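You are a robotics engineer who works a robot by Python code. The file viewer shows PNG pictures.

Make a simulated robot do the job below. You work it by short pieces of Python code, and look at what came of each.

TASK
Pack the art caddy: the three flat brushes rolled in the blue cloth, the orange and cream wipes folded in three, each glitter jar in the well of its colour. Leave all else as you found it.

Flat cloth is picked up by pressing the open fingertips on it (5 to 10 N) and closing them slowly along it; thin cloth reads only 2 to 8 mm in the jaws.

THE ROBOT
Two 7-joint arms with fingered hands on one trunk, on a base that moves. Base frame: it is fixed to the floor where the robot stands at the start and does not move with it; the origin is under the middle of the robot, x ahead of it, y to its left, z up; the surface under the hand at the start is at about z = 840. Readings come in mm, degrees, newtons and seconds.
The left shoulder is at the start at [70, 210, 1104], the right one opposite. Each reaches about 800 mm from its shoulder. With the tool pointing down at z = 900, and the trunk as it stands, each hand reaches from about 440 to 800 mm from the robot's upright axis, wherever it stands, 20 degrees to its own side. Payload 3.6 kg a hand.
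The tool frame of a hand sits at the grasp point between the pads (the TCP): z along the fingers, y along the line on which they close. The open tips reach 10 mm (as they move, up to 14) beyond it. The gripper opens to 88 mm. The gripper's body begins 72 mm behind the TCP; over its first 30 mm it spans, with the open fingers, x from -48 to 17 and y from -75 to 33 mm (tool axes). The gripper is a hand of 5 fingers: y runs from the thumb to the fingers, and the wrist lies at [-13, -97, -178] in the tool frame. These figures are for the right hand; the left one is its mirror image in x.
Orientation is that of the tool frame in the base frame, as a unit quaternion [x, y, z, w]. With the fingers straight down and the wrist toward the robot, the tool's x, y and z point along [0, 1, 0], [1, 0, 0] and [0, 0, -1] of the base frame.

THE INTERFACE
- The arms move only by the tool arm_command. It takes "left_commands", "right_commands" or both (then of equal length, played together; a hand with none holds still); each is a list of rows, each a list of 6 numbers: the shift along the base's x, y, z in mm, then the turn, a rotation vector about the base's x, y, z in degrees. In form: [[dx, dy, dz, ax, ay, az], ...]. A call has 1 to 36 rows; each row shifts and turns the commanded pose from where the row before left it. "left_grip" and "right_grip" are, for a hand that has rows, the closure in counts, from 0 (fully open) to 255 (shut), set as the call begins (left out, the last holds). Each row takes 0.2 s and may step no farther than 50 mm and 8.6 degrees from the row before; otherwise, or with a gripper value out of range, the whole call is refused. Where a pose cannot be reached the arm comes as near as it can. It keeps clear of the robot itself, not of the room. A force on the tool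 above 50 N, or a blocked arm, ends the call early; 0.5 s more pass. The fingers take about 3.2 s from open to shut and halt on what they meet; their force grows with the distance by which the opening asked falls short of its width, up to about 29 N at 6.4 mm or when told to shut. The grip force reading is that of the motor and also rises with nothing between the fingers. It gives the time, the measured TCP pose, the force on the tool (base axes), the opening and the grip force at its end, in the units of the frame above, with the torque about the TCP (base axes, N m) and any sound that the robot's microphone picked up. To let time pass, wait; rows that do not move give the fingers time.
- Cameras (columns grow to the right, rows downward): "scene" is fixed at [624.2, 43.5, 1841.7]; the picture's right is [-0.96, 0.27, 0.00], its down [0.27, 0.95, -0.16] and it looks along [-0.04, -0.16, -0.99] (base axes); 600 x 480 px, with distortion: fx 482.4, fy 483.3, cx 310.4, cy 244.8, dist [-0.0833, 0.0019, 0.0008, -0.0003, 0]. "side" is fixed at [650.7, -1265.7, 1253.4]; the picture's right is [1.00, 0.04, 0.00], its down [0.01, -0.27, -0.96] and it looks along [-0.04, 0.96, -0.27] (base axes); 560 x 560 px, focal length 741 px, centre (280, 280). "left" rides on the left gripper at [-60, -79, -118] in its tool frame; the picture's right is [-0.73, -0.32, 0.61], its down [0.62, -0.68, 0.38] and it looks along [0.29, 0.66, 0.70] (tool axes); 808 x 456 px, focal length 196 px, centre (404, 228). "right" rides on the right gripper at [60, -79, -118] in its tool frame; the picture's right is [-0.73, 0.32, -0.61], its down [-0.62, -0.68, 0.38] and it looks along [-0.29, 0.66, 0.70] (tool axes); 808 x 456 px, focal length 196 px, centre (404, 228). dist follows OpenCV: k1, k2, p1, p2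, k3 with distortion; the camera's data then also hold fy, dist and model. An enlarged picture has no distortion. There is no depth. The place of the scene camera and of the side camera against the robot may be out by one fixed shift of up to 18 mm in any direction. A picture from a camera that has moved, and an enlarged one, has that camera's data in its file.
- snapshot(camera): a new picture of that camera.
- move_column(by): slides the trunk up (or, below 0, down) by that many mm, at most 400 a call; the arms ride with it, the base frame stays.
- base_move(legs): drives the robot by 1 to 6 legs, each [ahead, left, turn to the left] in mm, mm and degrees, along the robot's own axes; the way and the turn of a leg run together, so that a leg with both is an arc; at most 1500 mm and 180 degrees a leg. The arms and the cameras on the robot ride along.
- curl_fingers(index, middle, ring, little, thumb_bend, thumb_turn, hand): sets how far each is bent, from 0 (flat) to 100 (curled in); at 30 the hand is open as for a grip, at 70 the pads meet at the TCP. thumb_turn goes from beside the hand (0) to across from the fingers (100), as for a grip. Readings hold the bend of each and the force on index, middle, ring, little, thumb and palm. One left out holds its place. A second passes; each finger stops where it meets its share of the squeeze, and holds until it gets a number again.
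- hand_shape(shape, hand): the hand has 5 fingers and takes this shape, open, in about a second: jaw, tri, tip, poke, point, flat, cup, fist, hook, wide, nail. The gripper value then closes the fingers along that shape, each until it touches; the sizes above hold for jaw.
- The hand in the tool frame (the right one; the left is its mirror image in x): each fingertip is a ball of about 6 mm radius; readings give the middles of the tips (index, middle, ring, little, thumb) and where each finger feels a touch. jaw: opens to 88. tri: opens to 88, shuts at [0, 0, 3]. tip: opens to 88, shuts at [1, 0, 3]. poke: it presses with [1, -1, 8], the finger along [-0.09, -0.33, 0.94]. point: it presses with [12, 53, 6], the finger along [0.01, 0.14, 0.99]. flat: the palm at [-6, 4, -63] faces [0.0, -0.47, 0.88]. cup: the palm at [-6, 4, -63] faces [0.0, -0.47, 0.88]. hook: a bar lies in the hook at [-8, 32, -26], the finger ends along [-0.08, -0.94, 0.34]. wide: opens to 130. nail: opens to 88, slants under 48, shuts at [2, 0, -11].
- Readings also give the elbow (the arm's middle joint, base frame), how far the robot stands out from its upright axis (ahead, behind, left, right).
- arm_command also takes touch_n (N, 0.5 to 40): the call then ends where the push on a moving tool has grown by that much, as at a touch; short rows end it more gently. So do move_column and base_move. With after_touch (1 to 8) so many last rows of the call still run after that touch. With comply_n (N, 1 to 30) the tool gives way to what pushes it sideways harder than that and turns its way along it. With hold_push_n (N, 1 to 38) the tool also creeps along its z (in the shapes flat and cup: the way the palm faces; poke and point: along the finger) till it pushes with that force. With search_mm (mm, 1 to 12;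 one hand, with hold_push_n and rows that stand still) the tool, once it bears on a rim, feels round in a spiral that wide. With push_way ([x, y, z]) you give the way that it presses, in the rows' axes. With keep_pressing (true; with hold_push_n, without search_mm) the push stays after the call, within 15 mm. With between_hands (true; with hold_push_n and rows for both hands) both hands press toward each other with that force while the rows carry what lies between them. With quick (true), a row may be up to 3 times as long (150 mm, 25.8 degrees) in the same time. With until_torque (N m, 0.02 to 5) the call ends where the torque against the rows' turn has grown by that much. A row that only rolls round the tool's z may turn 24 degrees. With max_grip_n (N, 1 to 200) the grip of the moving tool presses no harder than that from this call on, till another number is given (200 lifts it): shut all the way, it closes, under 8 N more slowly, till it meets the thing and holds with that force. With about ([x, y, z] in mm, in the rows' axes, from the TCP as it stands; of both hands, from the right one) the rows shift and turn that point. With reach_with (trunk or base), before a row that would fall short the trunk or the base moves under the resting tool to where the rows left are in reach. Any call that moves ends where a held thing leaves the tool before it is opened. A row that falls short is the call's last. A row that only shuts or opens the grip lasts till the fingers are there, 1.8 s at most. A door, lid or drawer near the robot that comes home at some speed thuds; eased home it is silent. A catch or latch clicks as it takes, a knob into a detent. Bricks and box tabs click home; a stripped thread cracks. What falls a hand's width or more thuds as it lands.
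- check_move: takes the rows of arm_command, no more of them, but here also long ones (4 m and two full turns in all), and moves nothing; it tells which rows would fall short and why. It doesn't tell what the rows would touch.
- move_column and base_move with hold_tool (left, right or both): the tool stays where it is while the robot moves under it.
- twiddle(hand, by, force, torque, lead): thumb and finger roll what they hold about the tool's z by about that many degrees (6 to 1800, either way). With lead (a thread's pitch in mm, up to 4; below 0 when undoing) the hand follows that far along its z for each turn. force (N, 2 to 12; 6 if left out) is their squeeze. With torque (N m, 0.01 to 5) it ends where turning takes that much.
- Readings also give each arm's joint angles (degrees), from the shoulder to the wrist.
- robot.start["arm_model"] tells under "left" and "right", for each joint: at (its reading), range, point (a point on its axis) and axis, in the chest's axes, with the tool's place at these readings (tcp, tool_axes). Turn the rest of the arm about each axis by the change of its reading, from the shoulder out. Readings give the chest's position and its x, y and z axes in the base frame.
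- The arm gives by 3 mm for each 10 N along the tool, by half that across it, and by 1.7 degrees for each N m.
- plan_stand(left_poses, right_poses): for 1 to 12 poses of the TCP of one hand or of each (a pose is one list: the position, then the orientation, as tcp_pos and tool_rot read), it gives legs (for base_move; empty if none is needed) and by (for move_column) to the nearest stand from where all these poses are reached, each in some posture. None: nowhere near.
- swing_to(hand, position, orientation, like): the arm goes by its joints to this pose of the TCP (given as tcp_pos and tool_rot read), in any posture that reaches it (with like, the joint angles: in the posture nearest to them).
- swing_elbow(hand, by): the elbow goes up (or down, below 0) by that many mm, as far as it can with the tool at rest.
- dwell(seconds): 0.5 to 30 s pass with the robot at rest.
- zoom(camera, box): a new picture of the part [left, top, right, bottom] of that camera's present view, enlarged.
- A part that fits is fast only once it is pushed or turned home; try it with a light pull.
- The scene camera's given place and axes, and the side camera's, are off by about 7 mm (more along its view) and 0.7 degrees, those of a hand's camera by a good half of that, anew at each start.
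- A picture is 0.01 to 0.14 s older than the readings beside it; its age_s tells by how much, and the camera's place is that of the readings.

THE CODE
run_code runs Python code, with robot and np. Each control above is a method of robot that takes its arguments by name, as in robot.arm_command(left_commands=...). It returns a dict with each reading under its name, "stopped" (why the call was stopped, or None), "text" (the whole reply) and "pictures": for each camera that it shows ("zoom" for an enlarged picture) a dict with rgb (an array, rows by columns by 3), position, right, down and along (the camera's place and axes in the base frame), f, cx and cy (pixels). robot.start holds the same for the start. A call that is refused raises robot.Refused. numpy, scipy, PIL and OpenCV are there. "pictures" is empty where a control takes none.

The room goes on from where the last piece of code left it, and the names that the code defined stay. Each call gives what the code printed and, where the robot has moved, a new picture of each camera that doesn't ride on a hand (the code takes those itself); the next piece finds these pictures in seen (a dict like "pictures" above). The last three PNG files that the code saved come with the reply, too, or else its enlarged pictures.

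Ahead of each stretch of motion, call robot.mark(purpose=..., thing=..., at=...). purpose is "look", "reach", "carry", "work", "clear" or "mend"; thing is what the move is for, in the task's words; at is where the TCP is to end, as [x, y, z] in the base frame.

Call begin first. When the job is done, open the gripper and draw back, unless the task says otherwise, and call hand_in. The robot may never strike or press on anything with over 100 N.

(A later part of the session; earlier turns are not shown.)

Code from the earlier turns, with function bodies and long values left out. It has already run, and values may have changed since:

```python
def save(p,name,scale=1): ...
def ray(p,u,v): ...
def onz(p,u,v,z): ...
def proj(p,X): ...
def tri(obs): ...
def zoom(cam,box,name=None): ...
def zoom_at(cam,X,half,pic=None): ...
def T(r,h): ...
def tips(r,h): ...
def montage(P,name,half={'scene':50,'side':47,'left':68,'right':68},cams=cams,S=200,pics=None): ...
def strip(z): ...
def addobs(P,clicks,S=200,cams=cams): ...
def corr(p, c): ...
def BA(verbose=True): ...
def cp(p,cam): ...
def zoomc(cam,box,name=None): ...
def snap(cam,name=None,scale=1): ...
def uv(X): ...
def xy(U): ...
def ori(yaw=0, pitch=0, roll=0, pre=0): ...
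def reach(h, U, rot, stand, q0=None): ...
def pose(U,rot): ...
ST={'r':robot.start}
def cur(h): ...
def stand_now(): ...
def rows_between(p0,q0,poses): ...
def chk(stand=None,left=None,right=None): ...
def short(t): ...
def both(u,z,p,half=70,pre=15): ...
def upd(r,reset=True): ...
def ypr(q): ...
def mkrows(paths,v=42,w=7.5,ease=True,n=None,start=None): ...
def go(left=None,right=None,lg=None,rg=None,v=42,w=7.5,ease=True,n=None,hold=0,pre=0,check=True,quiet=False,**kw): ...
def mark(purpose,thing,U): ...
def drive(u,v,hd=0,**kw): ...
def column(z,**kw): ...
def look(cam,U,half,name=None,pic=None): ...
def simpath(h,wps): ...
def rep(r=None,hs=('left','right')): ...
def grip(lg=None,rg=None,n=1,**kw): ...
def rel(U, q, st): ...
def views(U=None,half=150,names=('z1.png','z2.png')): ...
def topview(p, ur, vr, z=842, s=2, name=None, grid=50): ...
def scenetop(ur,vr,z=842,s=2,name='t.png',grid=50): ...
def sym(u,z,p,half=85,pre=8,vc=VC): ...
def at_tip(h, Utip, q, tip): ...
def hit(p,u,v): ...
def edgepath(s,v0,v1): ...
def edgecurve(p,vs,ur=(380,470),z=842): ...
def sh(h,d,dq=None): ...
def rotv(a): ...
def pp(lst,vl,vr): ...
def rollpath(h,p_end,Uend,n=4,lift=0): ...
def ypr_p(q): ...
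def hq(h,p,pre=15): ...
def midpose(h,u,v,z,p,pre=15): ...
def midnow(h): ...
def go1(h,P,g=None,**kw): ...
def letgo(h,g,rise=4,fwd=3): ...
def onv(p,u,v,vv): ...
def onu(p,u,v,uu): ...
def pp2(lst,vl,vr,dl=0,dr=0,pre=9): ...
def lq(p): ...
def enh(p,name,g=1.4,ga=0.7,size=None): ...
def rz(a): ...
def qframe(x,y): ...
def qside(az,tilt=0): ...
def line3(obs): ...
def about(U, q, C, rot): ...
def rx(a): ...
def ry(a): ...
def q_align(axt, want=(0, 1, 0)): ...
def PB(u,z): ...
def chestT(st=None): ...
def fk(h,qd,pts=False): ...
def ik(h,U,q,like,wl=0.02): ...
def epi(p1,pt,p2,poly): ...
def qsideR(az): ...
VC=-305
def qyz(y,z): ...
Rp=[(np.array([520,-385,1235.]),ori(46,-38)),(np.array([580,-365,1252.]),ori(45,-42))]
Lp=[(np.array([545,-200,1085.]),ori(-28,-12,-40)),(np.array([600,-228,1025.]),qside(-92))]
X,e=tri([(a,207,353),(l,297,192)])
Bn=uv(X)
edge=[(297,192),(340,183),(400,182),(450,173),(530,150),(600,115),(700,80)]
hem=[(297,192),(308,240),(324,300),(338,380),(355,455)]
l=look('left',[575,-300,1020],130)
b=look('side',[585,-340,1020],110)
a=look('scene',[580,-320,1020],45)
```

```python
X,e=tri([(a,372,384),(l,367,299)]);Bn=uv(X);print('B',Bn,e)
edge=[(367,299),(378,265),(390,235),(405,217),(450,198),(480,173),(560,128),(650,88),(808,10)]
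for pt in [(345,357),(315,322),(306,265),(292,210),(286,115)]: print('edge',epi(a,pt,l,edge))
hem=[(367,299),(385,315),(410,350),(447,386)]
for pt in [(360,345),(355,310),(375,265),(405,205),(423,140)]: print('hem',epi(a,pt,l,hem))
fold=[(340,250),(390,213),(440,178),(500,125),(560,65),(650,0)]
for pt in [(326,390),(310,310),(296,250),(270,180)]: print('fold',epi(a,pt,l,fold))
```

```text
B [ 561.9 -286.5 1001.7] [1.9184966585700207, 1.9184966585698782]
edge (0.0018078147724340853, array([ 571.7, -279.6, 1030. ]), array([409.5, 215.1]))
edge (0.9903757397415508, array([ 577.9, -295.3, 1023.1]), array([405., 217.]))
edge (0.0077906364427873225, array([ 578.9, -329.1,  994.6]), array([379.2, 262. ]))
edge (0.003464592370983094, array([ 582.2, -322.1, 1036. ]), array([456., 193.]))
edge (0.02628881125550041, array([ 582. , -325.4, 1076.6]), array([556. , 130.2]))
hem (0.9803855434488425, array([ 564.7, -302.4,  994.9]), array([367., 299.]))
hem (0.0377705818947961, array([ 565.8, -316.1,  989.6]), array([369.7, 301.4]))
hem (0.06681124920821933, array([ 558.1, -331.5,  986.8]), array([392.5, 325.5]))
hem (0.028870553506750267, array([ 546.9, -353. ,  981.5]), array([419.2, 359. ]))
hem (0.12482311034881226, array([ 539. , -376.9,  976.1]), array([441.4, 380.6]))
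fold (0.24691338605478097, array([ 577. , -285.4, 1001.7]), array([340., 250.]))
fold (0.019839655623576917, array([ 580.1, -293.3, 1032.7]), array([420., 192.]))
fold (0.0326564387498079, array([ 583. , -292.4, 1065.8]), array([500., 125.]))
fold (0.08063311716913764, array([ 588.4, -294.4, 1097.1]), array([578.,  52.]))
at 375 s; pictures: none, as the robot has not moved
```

```python
q=qyz([.78,.33,-.53],[.40,-.9,0.0]); zz=uv(q.apply([0,0,1])); yy=uv(q.apply([0,1,0]))
G=at_tip('left',[570.5,-313,1003],q,[0,0,3]);print(G[0],ypr(q))
mark('mend','blue cloth: corner',G[0])
r=go(left=[(G[0]-45*zz-2*yy,q),(G[0]-18*zz-2*yy,q),G],lg=192,v=18,w=6,hold=2)
l=look('left',G[0],100);enh(l,'s1.png',g=1.1); a=look('scene',G[0],35);enh(a,'s3.png')
```

```text
[ 569.3 -310.3 1003. ] [ 24.  32. -90.]
  >> left_mean force [-2.04, -0.87, 1.24]
  >> right_mean force [1.74, 0.34, -0.16]
  >> stops so far 1, the hardest at 97 N
L t=377.8 uv [ 569.  -309.6 1004.1] ypr [ 24.3  31.8 -89.6] F [-1.8 -1.1  1.2] w 22.1 g 0.1 ff [0.0, 0.1, 0.0, 0.1, 0.1, 0.0] q [69, 40, -106, 117, 161, 48, 33] elz 1148.0
at 379 s; pictures: scene, side, s1.png, s3.png
```

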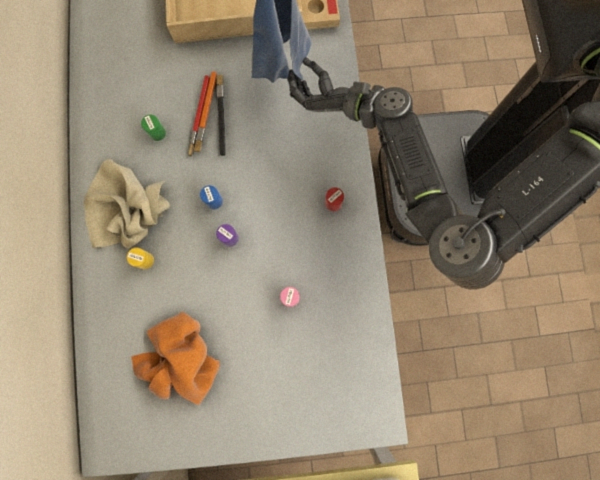

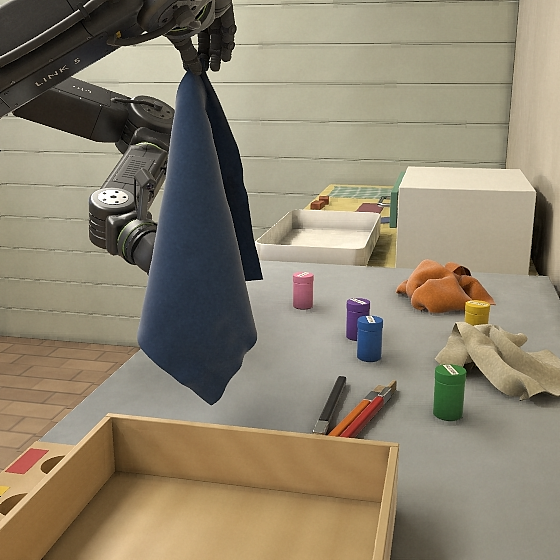

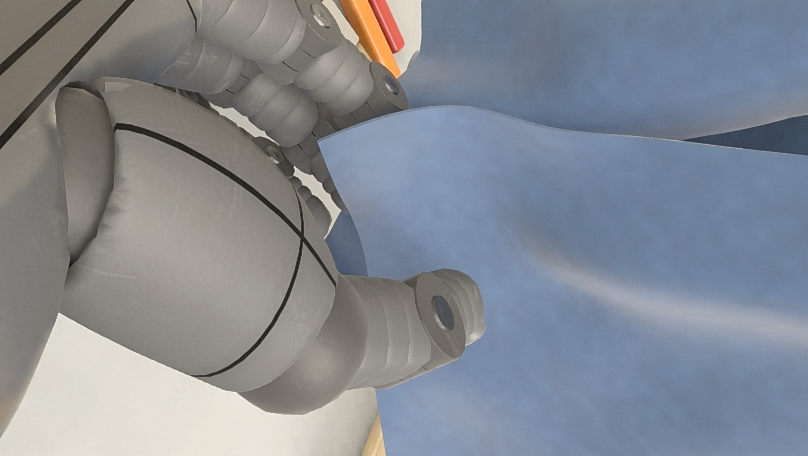

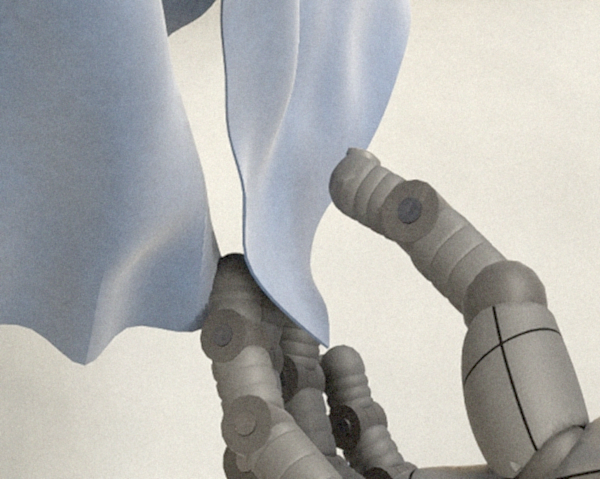

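```python
xx=uv(q.apply([1,0,0]))
r=go(left=[sh('left',-4*xx+2*zz)],lg=255,n=2,hold=6,max_grip_n=7)
if not r['stopped']:
    r=grip(lg=255,rg=255,n=2,max_grip_n=13)
l=look('left',G[0],100);enh(l,'s1.png',g=1.1); a=look('scene',G[0],35);enh(a,'s3.png')
print(np.linalg.norm(cur('left')[0]-cur('right')[0]))
Lp=[(np.array([565,-235,1060.]),ori(-30,5,-55)),(np.array([530,-205,1115.]),ori(-48,-15,-25)),(np.array([480,VC+112,1165.]),ori(-50,-30))]
Rp=[(np.array([575,-380,1225.]),ori(80,-40)),(np.array([530,-405,1195.]),ori(62,-35)),(np.array([480,VC-112,1165.]),ori(50,-30))]
print([np.linalg.norm(a[0]-b[0]) for a,b in zip(Lp,Rp)],short(chk(left=Lp,right=Rp)))
```

```text
>> left_mean force [-2.5, -0.64, 1.19]
  >> right_mean force [1.72, 0.29, -0.23]
  >> stops so far 1, the hardest at 97 N
L t=381.1 uv [ 571.9 -310.6 1007.3] ypr [ 24.3  31.8 -89.6] F [-2.5 -1.1  1.3] w 0.0 g 6.6 ff [0.0, 0.0, 0.0, 0.1, 0.0, 0.1] q [70, 39, -106, 116, 162, 48, 33] elz 1150.0
  >> left_mean force [-2.53, -0.69, 1.21]
  >> right_mean force [1.76, 0.35, -0.28]
  >> stops so far 1, the hardest at 97 N
L t=382.0 uv [ 571.9 -310.6 1007.3] ypr [ 24.3  31.8 -89.6] F [-2.2 -1.1  1. ] w 0.0 g 13.6 ff [0.0, 0.1, 0.1, 0.0, 0.0, 0.0] q [70, 39, -106, 116, 162, 48, 33] elz 1150.0
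R t=382.0 uv [ 600.3 -355.4 1252.8] ypr [ 96.8 -42.    0.3] F [ 1.5  0.7 -0.3] w 0.0 g 12.9 ff [0.0, 0.0, 0.1, 0.0, 0.0, 0.0] q [74, 30, -44, 73, 131, -77, -56] elz 1190.0
251.15943143748345
[np.float64(219.88633427296023), np.float64(215.40659228538016), np.float64(224.0)] every row is in reach
at 383 s; pictures: scene, side, s1.png, s3.png
```

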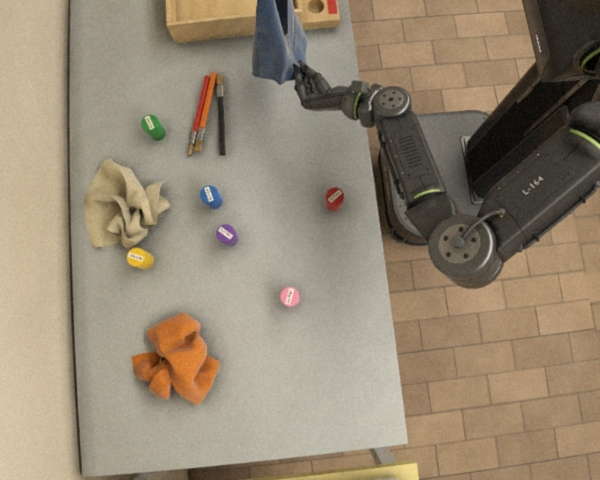

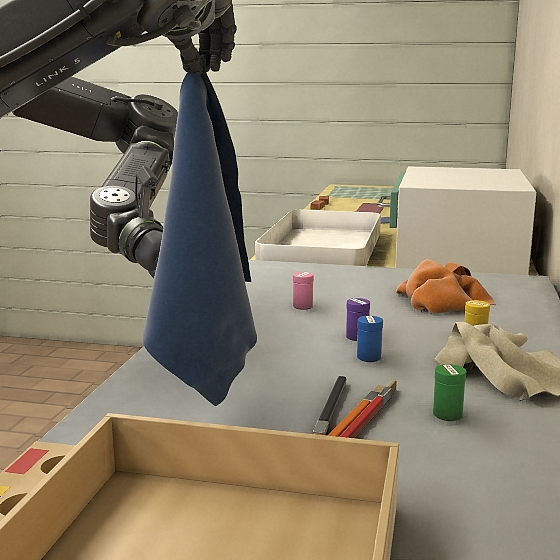

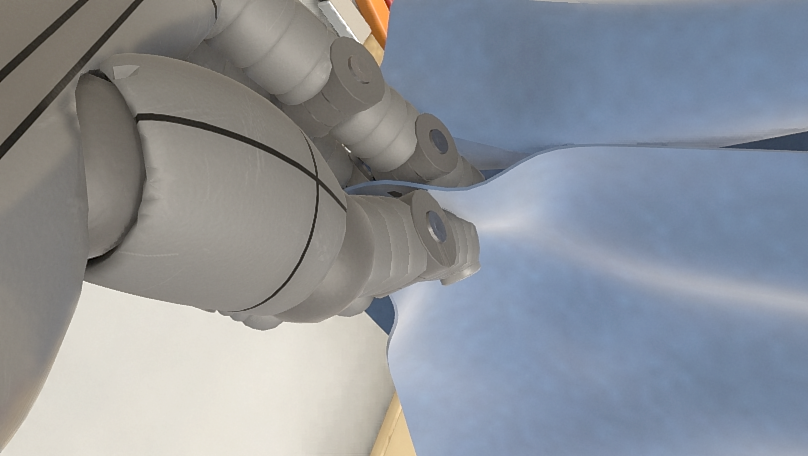

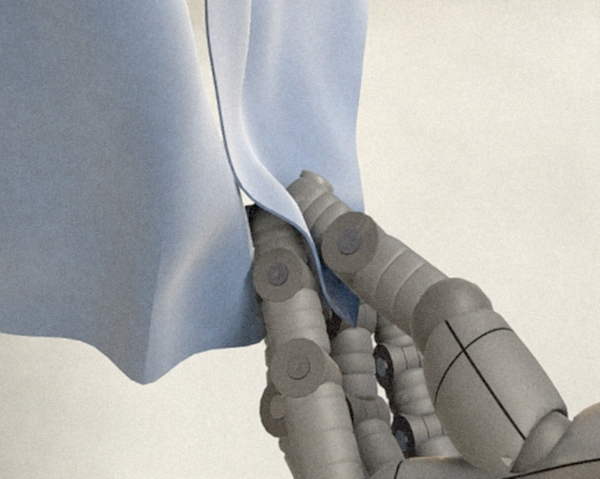

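```python
mark('carry','blue cloth: spread it and bring it to the table edge',[470,VC-120,1175])
Lp=[(np.array([565,-232,1055.]),ori(-30,5,-55)),(np.array([530,-198,1115.]),ori(-48,-15,-25)),(np.array([475,VC+121,1175.]),ori(-52,-30))]
Rp=[(np.array([575,-385,1232.]),ori(80,-40)),(np.array([530,-412,1205.]),ori(62,-35)),(np.array([475,VC-121,1175.]),ori(52,-30))]
r=go(left=Lp,right=Rp,v=26,w=6.5,hold=3)
b=look('side',[470,VC,1030],170);enh(b,'s3.png'); l=snap('left');enh(l,'s1.png',g=1.1); c=snap('right');enh(c,'s2.png',g=1.1)
```

```text
>> left_mean force [0.5, -0.96, -0.76]
  >> right_mean force [1.6, 0.4, -0.72]
  >> stops so far 1, the hardest at 97 N
L t=388.8 uv [ 474.5 -183.7 1176.6] ypr [-51.9 -30.2  -0.2] F [ 0.8 -0.7 -0.9] w 0.0 g 12.7 ff [0.1, 0.0, 0.0, 0.0, 0.0, 0.1] q [96, 78, -88, 140, 77, -29, 22] elz 1257.0
R t=388.8 uv [ 475.4 -425.7 1175.9] ypr [ 52.2 -29.9   0.1] F [ 1.5  0.4 -0.8] w 0.0 g 12.5 ff [0.0, 0.0, 0.0, 0.0, 0.0, 0.0] q [65, 77, -54, 139, 82, -35, 13] elz 1223.0
at 390 s; pictures: scene, side, s3.png, s1.png, s2.png
```

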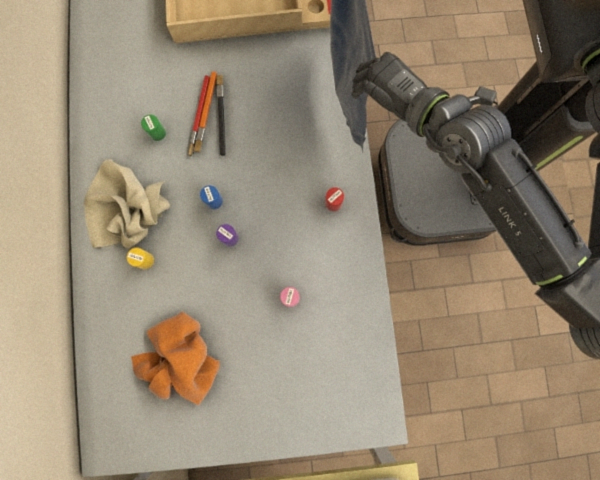

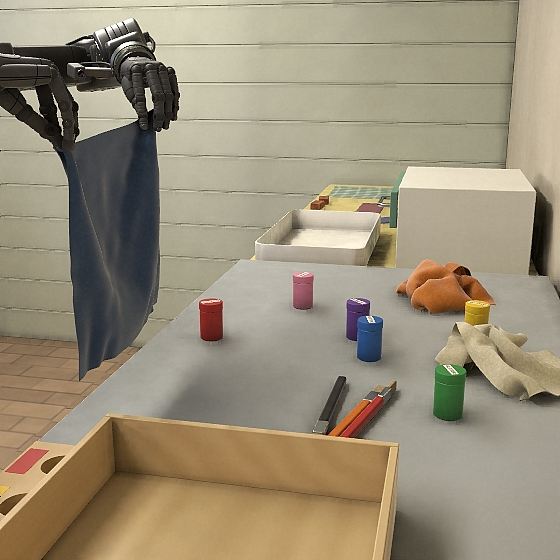

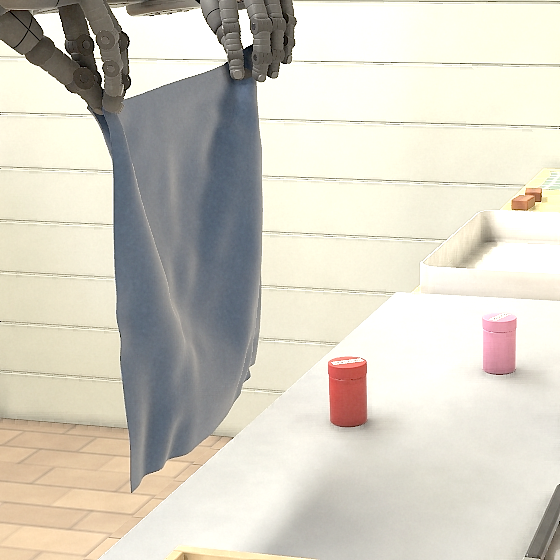

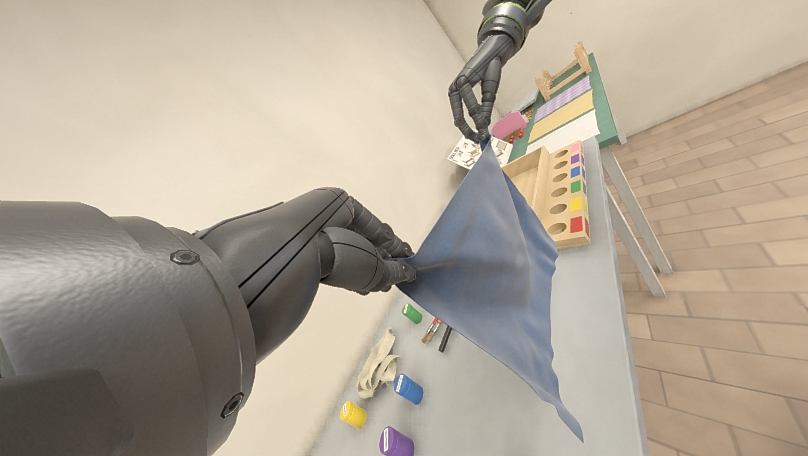

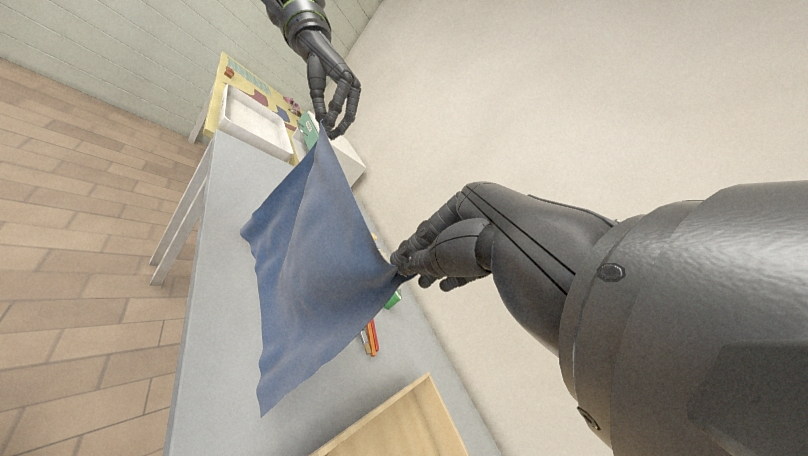

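```python
X,e=tri([(b,131,493),(c,261,416)]);CR=uv(X);print('R bottom',CR,e,np.linalg.norm(CR-midnow('right')))
X,e=tri([(l,583,442),(c,239,232)]);CL=uv(X);print('L bottom',CL,e,np.linalg.norm(CL-midnow('left')),np.linalg.norm(CL-CR))
print(midnow('left'),midnow('right'))
def sym(lst,half=120,vc=None):
    vc=VC if vc is None else vc
    return dict(left=[at_tip('left',[u,vc+half,z],ori(-y,p),[0,0,3]) for u,z,p,y in lst],right=[at_tip('right',[u,vc-half,z],ori(y,p),[0,0,3]) for u,z,p,y in lst])
S=sym([(412,1165,-30,62),(400,1100,-28,64),(410,1065,-25,62),(500,1010,-15,42),(600,930,-5,22),(690,862,0,12)])
print(short(chk(**S)))
```

```text
R bottom [ 485.6 -439.3  915.4] [0.4629042145718046, 0.4629042145717936] 258.48644574906797
L bottom [ 455. -163.  930.] [4.12420749135927, 4.124207491359369] 245.868312999315 278.3248077935364
[ 475.4 -184.9 1174. ] [ 476.3 -424.6 1173.3]
left hand would fall short: row 1, 2, 3 (row 1: joint 4 at its end (1 is at the shoulder); short by 23.0 mm and 3.0 degrees; another posture of the arm reaches the last p | right hand would fall short: row 1, 2, 3 (row 1: joint 4 at its end (1 is at the shoulder); short by 17.0 mm and 2.0 degrees; another posture of the arm reaches the last
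at 390 s; pictures: scene, side
```

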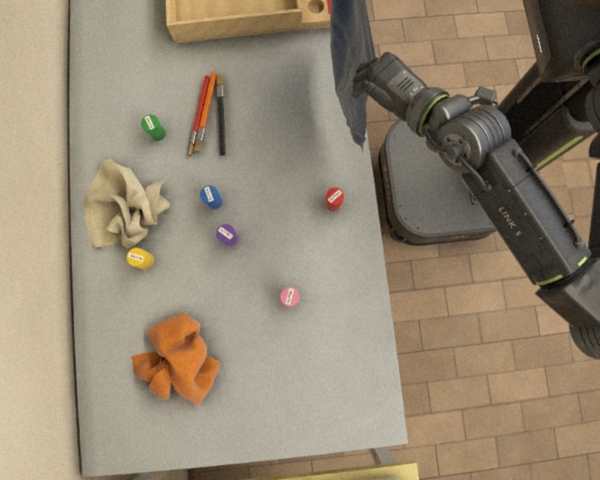

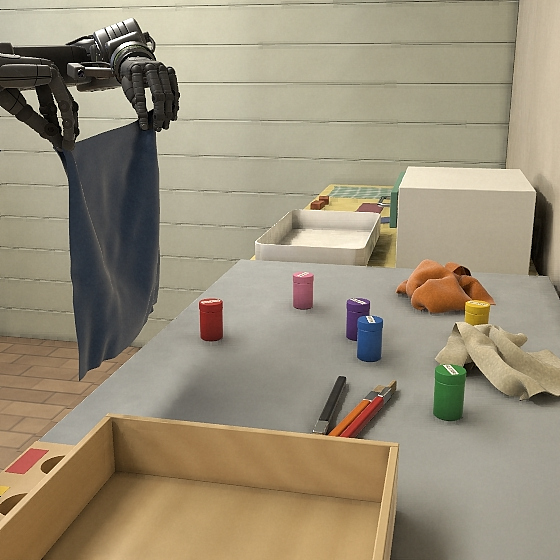

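```python
def sym(lst,half=120,vc=None,dl=0,dr=0):
    vc=VC if vc is None else vc
    return dict(left=[at_tip('left',[u+dl,vc+half,z],ori(-y,p),[0,0,3]) for u,z,p,y in lst],right=[at_tip('right',[u+dr,vc-half,z],ori(y,p),[0,0,3]) for u,z,p,y in lst])
mark('carry','blue cloth: lay it flat with its near edge over the table edge',[650,VC-121,858])
s=stand_now(); drive(-22,s[1],s[2])
S=sym([(398,1025,-22,48)],121)
r=go(**S,v=32,hold=1)
b=look('side',[420,VC,900],170);enh(b,'s3.png'); c=snap('right');enh(c,'s2.png',g=1.1)
print(short(chk([85,s[1],s[2],stand_now()[3]],right=[(np.array([765,-345,851.]),hq('right',0,0))])))
```

```text
stand [ -24.4 -296.3   -0.2 1245.1]
  >> stops so far 1, the hardest at 97 N
L t=391.8 uv [ 398.4 -183.1 1176.7] ypr [-52.  -30.3  -0.2] F [ 0.1 -0.6 -0.6] w 0.0 g 12.7 ff [0.0, 0.0, 0.1, 0.0, 0.1, 0.0] q [96, 78, -88, 140, 77, -29, 22] elz 1257.0
R t=391.8 uv [ 398.9 -425.8 1176.1] ypr [ 51.8 -29.9   0.1] F [ 1.2  0.4 -1. ] w 0.0 g 13.9 ff [0.0, 0.0, 0.0, 0.0, 0.0, 0.0] q [65, 78, -54, 139, 82, -35, 14] elz 1223.0
  >> stops so far 1, the hardest at 97 N
L t=393.8 uv [ 398.  -183.2 1027.6] ypr [-47.9 -22.1   0.2] F [ 0.4 -0.9 -0.4] w 0.0 g 12.9 ff [0.0, 0.1, 0.1, 0.1, 0.1, 0.1] q [73, 72, -92, 138, 36, -29, 43] elz 1208.0
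R t=393.8 uv [ 397.5 -426.4 1027.1] ypr [ 48.2 -22.1  -0. ] F [ 0.9  0.8 -0.5] w 0.0 g 13.6 ff [0.1, 0.0, 0.0, 0.0, 0.0, 0.0] q [46, 73, -63, 137, 48, -32, 26] elz 1175.0
every row is in reach
at 395 s; pictures: scene, side, s3.png, s2.png
```

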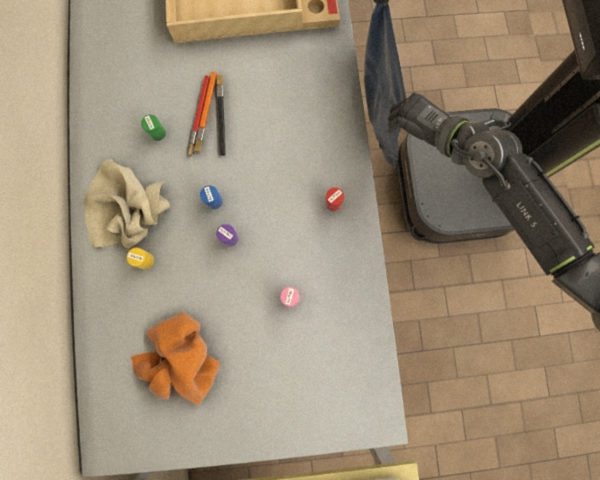

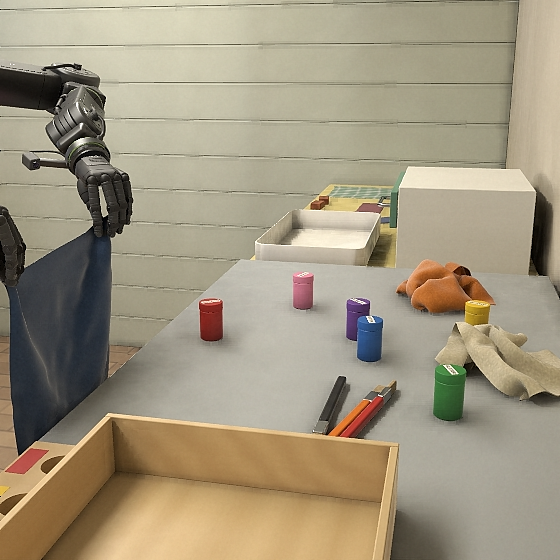

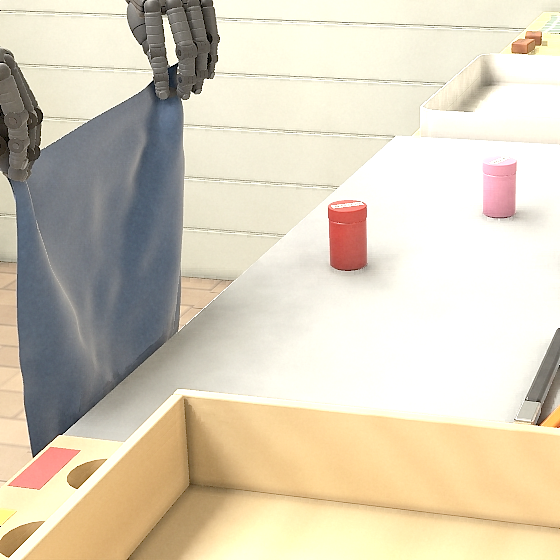

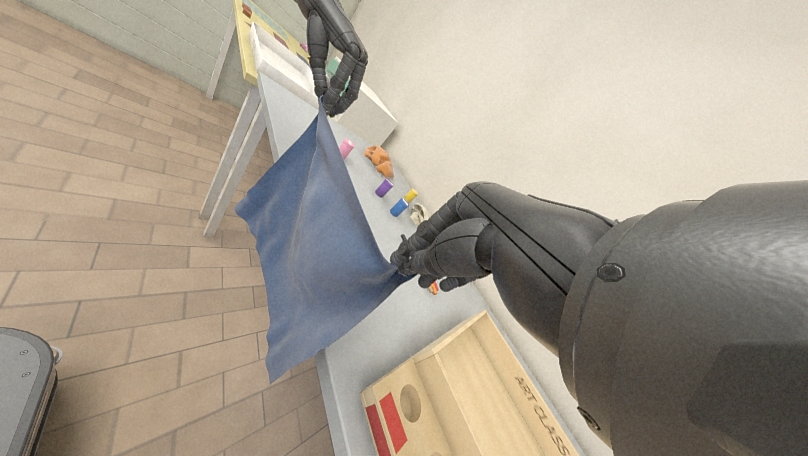

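```python
s=stand_now(); drive(80,s[1],s[2])
S=sym([(555,980,-15,36),(600,922,-8,24),(626,882,-3,15),(640,860,0,12)],124,dl=-4,dr=4)
r=go(**S,v=24,w=5,hold=2)
t=scenetop((370,840),(-480,-100),843,2,'s1.png'); b=look('side',[540,VC,860],150);enh(b,'s3.png'); c=snap('right');enh(c,'s2.png',g=1.1)
```

```text
stand [  84.8 -295.6   -0.2 1245.1]
  >> stops so far 1, the hardest at 97 N
L t=397.0 uv [ 501.5 -183.6 1028.1] ypr [-47.9 -22.2   0.1] F [ 0.4 -0.9 -0.7] w 0.0 g 12.8 ff [0.1, 0.1, 0.0, 0.0, 0.0, 0.0] q [73, 72, -92, 138, 36, -29, 43] elz 1208.0
R t=397.0 uv [ 501.5 -426.9 1028. ] ypr [ 48.2 -22.1  -0. ] F [ 1.4  0.7 -0.9] w 0.0 g 13.1 ff [0.0, 0.1, 0.0, 0.0, 0.1, 0.1] q [46, 73, -63, 137, 49, -32, 26] elz 1176.0
  >> left_mean force [-0.07, -0.37, -0.64]
  >> right_mean force [0.37, -0.33, 0.11]
  >> stops so far 1, the hardest at 97 N
L t=400.1 uv [ 636.9 -181.2  862.1] ypr [-12.   -0.1  -0.1] F [-0.2 -0.2 -0.3] w 0.0 g 12.8 ff [0.0, 0.0, 0.1, 0.1, 0.0, 0.0] q [63, 39, -90, 96, 32, -54, 64] elz 1127.0
R t=400.1 uv [ 644.6 -428.8  862.9] ypr [12.   0.2 -0.3] F [ 0.  -0.1  0.3] w 0.0 g 13.4 ff [0.1, 0.0, 0.0, 0.0, 0.0, 0.1] q [46, 37, -66, 94, 30, -60, 47] elz 1072.0
at 401 s; pictures: scene, side, s1.png, s3.png, s2.png
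```

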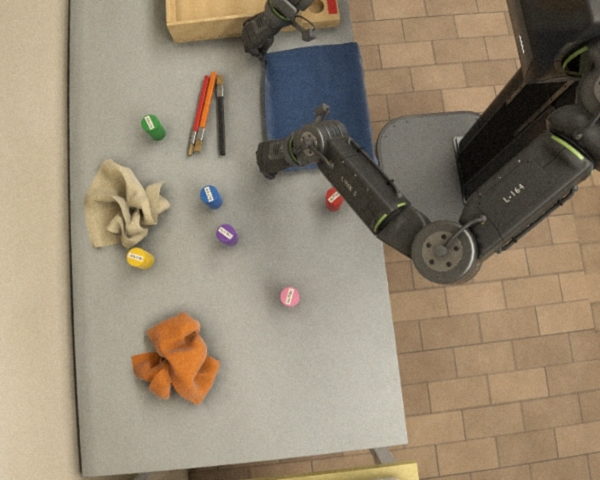

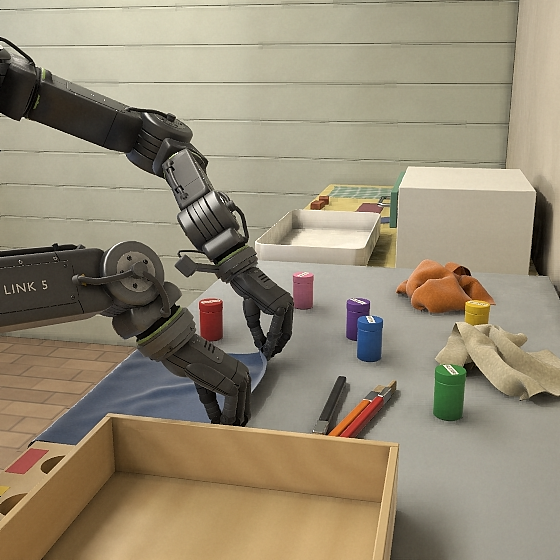

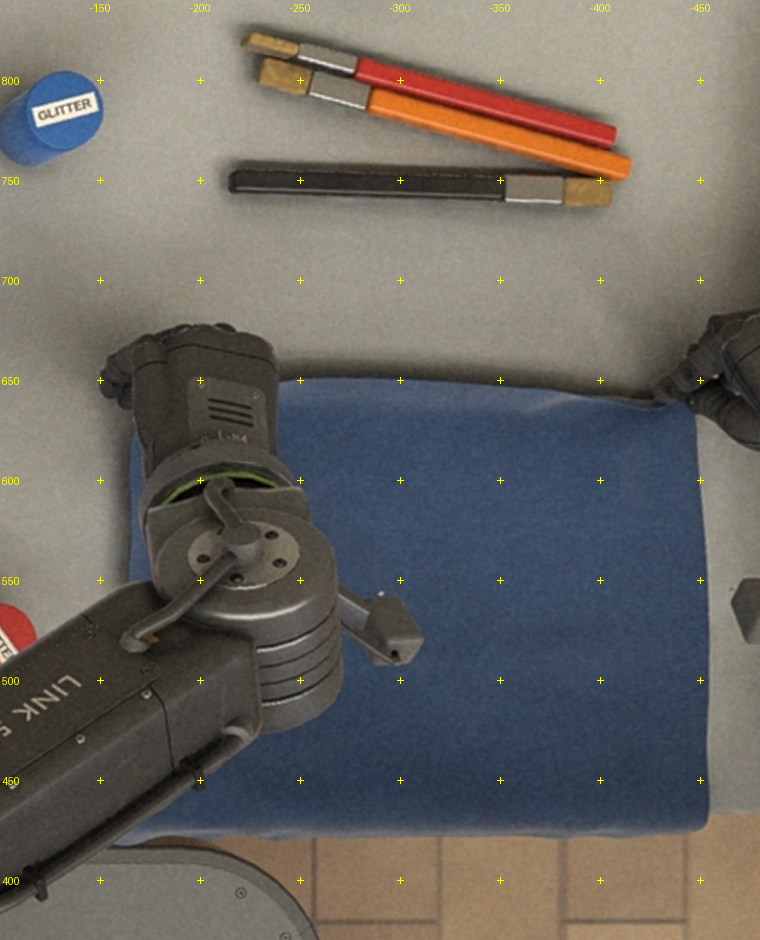

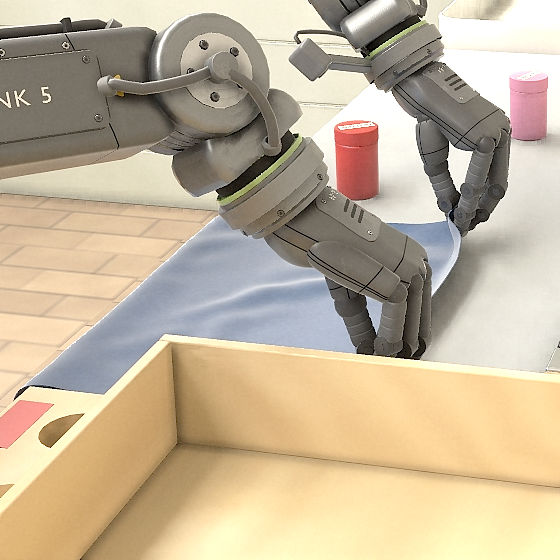

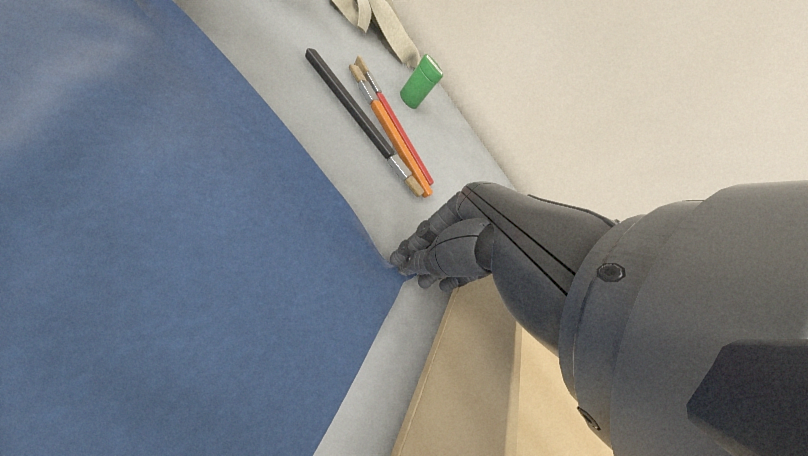

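```python
S=sym([(659,856,8,12)],124,dl=-2,dr=6)
r=go(**S,v=10,w=4)
t=scenetop((370,840),(-480,-100),843,2,'s1.png')
print(cur('left')[0],cur('right')[0])
b=look('side',[480,VC,850],110);enh(b,'s3.png')
```

```text
>> stops so far 1, the hardest at 97 N
L t=402.6 uv [ 658.3 -181.3  858.2] ypr [-12.    8.1   0.1] F [-0.5 -0.3 -0.4] w 0.0 g 12.4 ff [0.1, 0.1, 0.0, 0.1, 0.0, 0.0] q [66, 33, -91, 84, 48, -55, 52] elz 1135.0
R t=402.6 uv [ 665.8 -429.1  858.6] ypr [12.   8.1 -0.2] F [0.1 0.2 0.1] w 0.0 g 13.1 ff [0.0, 0.0, 0.1, 0.0, 0.1, 0.0] q [51, 31, -66, 82, 40, -63, 38] elz 1081.0
[ 658.3 -181.3  858.2] [ 665.8 -429.1  858.6]
at 403 s; pictures: scene, side, s1.png, s3.png
```

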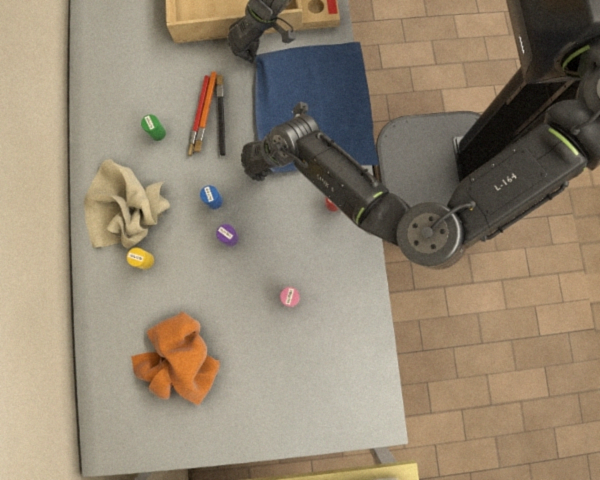

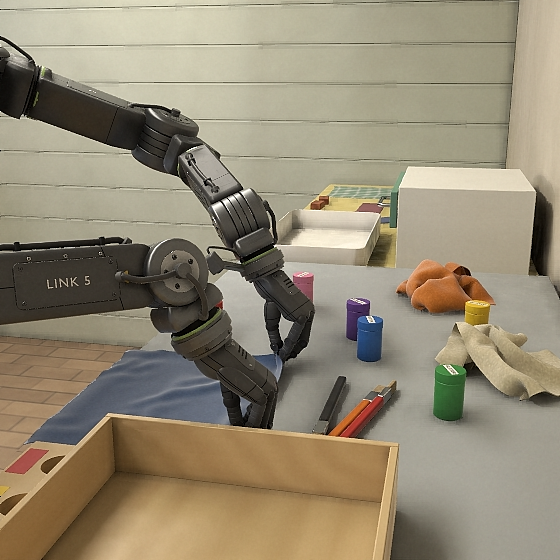

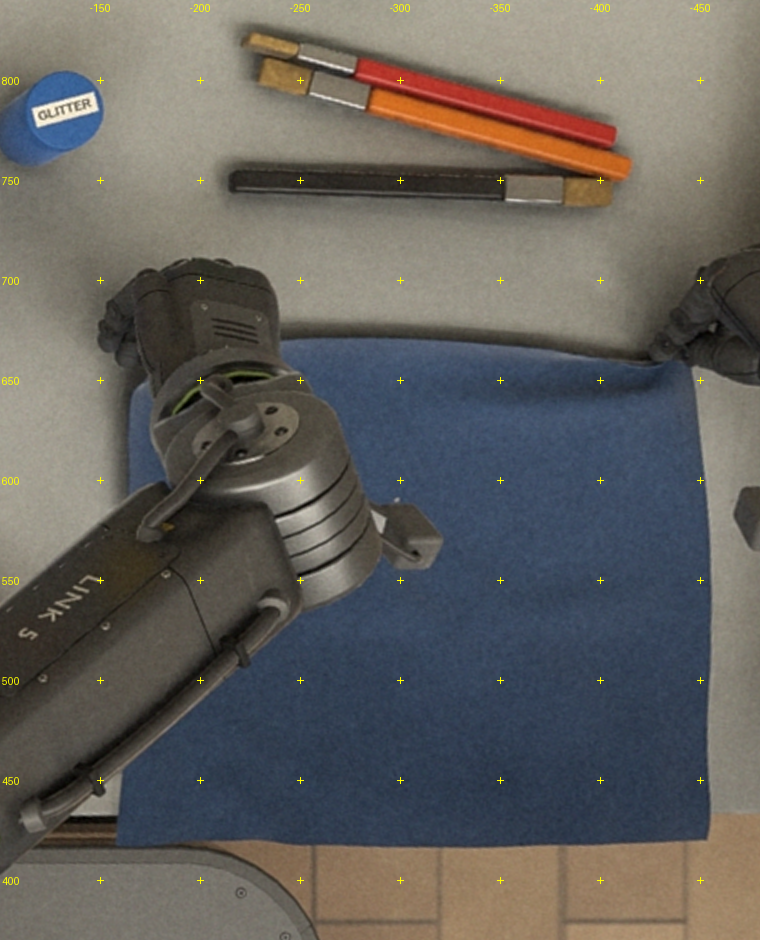

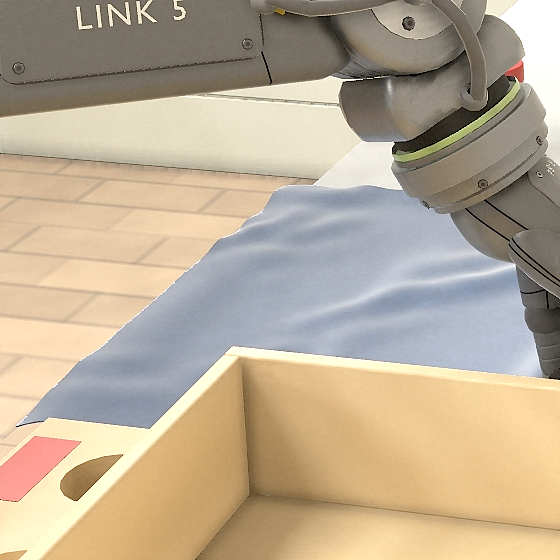

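```python
mark('clear','blue cloth: right corner',[690,-420,900])
r=go(right=[sh('right',[4,0,3])],rg=185,n=2,hold=2)
qb=ori(-3,0)
mark('reach','three flat brushes',[771,-322,851])
r=go(right=[(np.array([690,-415,900.]),ori(8,4)),(np.array([765,-330,895.]),qb),(np.array([771,-322,868.]),qb)],rg=18,v=26,hold=3)
c=look('right',[771,-322,846],170);enh(c,'s2.png',g=1.1); b=look('side',[720,-320,860],110);enh(b,'s3.png',g=1.1); t=scenetop((370,840),(-480,-100),843,2,'s1.png')
print(uv(tips(ST['r'],'right')))
```

```text
>> left_mean force [-0.39, -0.07, -0.46]
  >> right_mean force [-0.12, -0.03, -0.11]
  >> stops so far 1, the hardest at 97 N
R t=404.0 uv [ 669.7 -429.3  860.9] ypr [12.   8.1 -0.2] F [-0.4  0.   0. ] w 22.8 g 0.0 ff [0.1, 0.1, 0.0, 0.0, 0.0, 0.0] q [52, 31, -66, 82, 41, -63, 37] elz 1083.0
  >> left_mean force [-0.41, -0.06, -0.45]
  >> right_mean force [0.49, -0.23, -0.2]
  >> stops so far 1, the hardest at 97 N
R t=407.4 uv [ 772.2 -321.9  866.7] ypr [-3.1  0.2 -0.3] F [ 0.2 -0.1 -0.1] w 79.9 g 0.0 ff [0.0, 0.0, 0.0, 0.0, 0.0, 0.0] q [62, -1, -69, 38, 28, -54, 51] elz 1111.9
[[ 819.9 -319.2  862.9]
 [ 818.2 -334.1  862.3]
 [ 817.7 -348.7  866. ]
 [ 813.8 -359.5  880.4]
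 [ 723.1 -320.5  864.4]]
at 407 s; pictures: scene, side, s2.png, s3.png, s1.png
```

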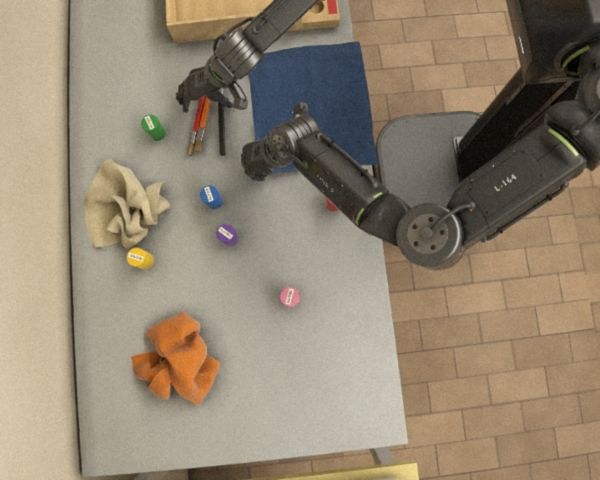

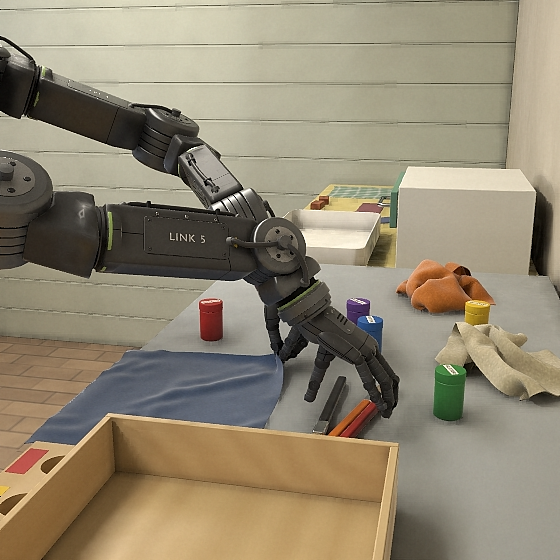

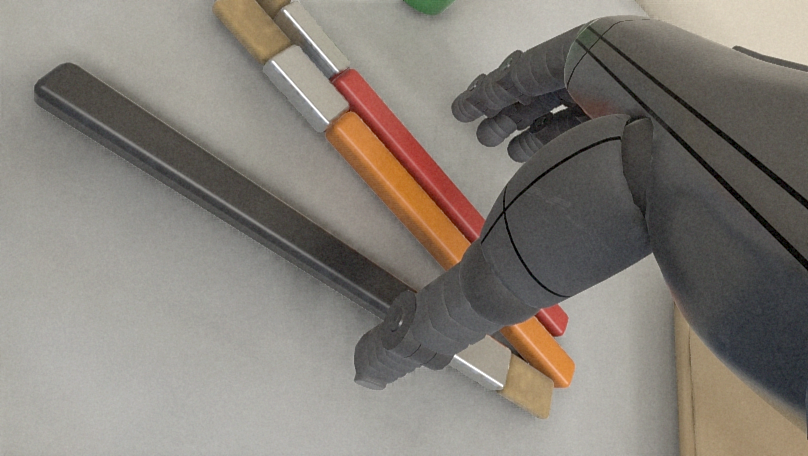

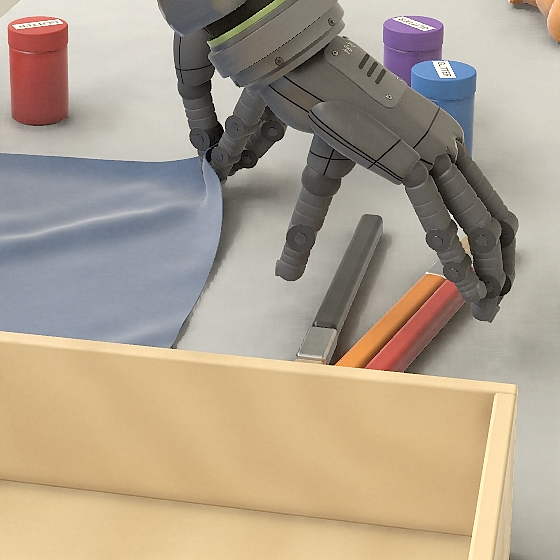

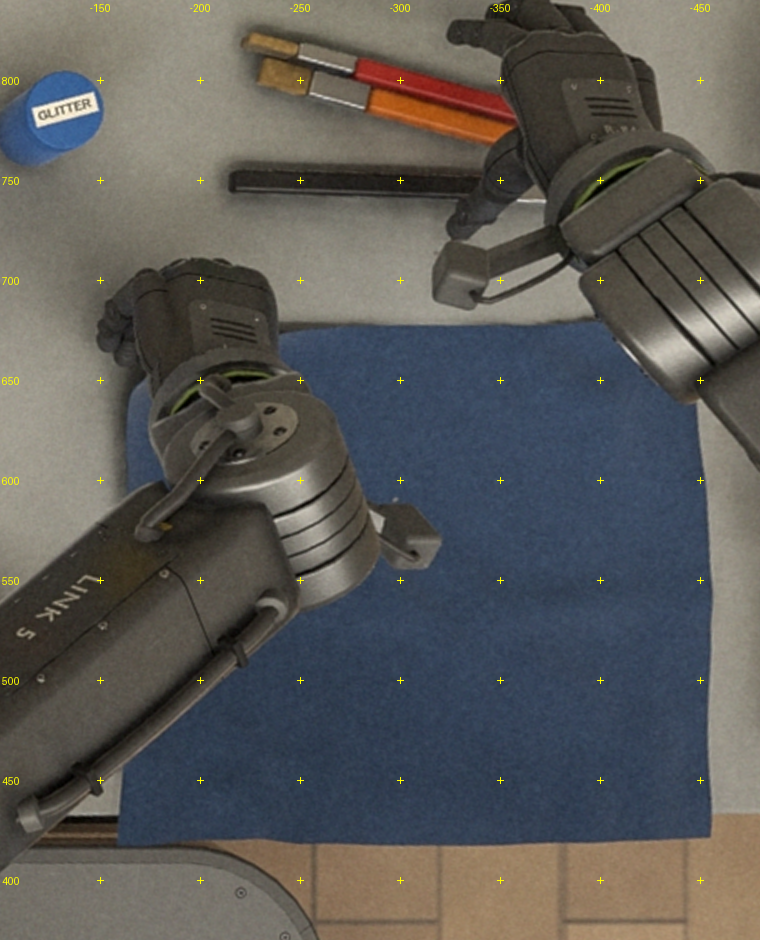

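```python
r=go(right=[(np.array([770,-322,852.]),qb)],v=9)
r=grip(rg=255,n=8,max_grip_n=9)
c=look('right',[771,-322,846],170);enh(c,'s2.png',g=1.1); b=look('side',[760,-320,860],70);enh(b,'s3.png',g=1.1); t=scenetop((660,860),(-460,-180),846,3,'s1.png')
```

```text
>> stops so far 1, the hardest at 97 N
R t=408.6 uv [ 771.4 -321.8  851.3] ypr [-3.   0.2 -0.3] F [ 0.3 -0.2  0.1] w 79.9 g 0.1 ff [0.1, 0.1, 0.0, 0.0, 0.0, 0.1] q [63, -2, -73, 33, 31, -50, 52] elz 1113.0
  >> left_mean force [-0.43, -0.05, -0.43]
  >> right_mean force [0.42, -0.14, 0.05]
  >> right_touch [[5.6, 19.1, 3.0], [-7.2, 15.9, 3.7], [-22.7, 12.9, 0.1], None, [0.1, -20.3, 3.1]]
  >> stops so far 1, the hardest at 97 N
R t=415.1 uv [ 771.4 -321.9  851.3] ypr [-3.1  0.2 -0.3] F [0.4 0.1 0. ] w 29.9 g 8.9 ff [4.5, 3.4, 1.9, 0.0, 9.8, 0.0] q [63, -2, -73, 33, 31, -50, 52] elz 1113.0
at 416 s; pictures: scene, side, s2.png, s3.png, s1.png
```

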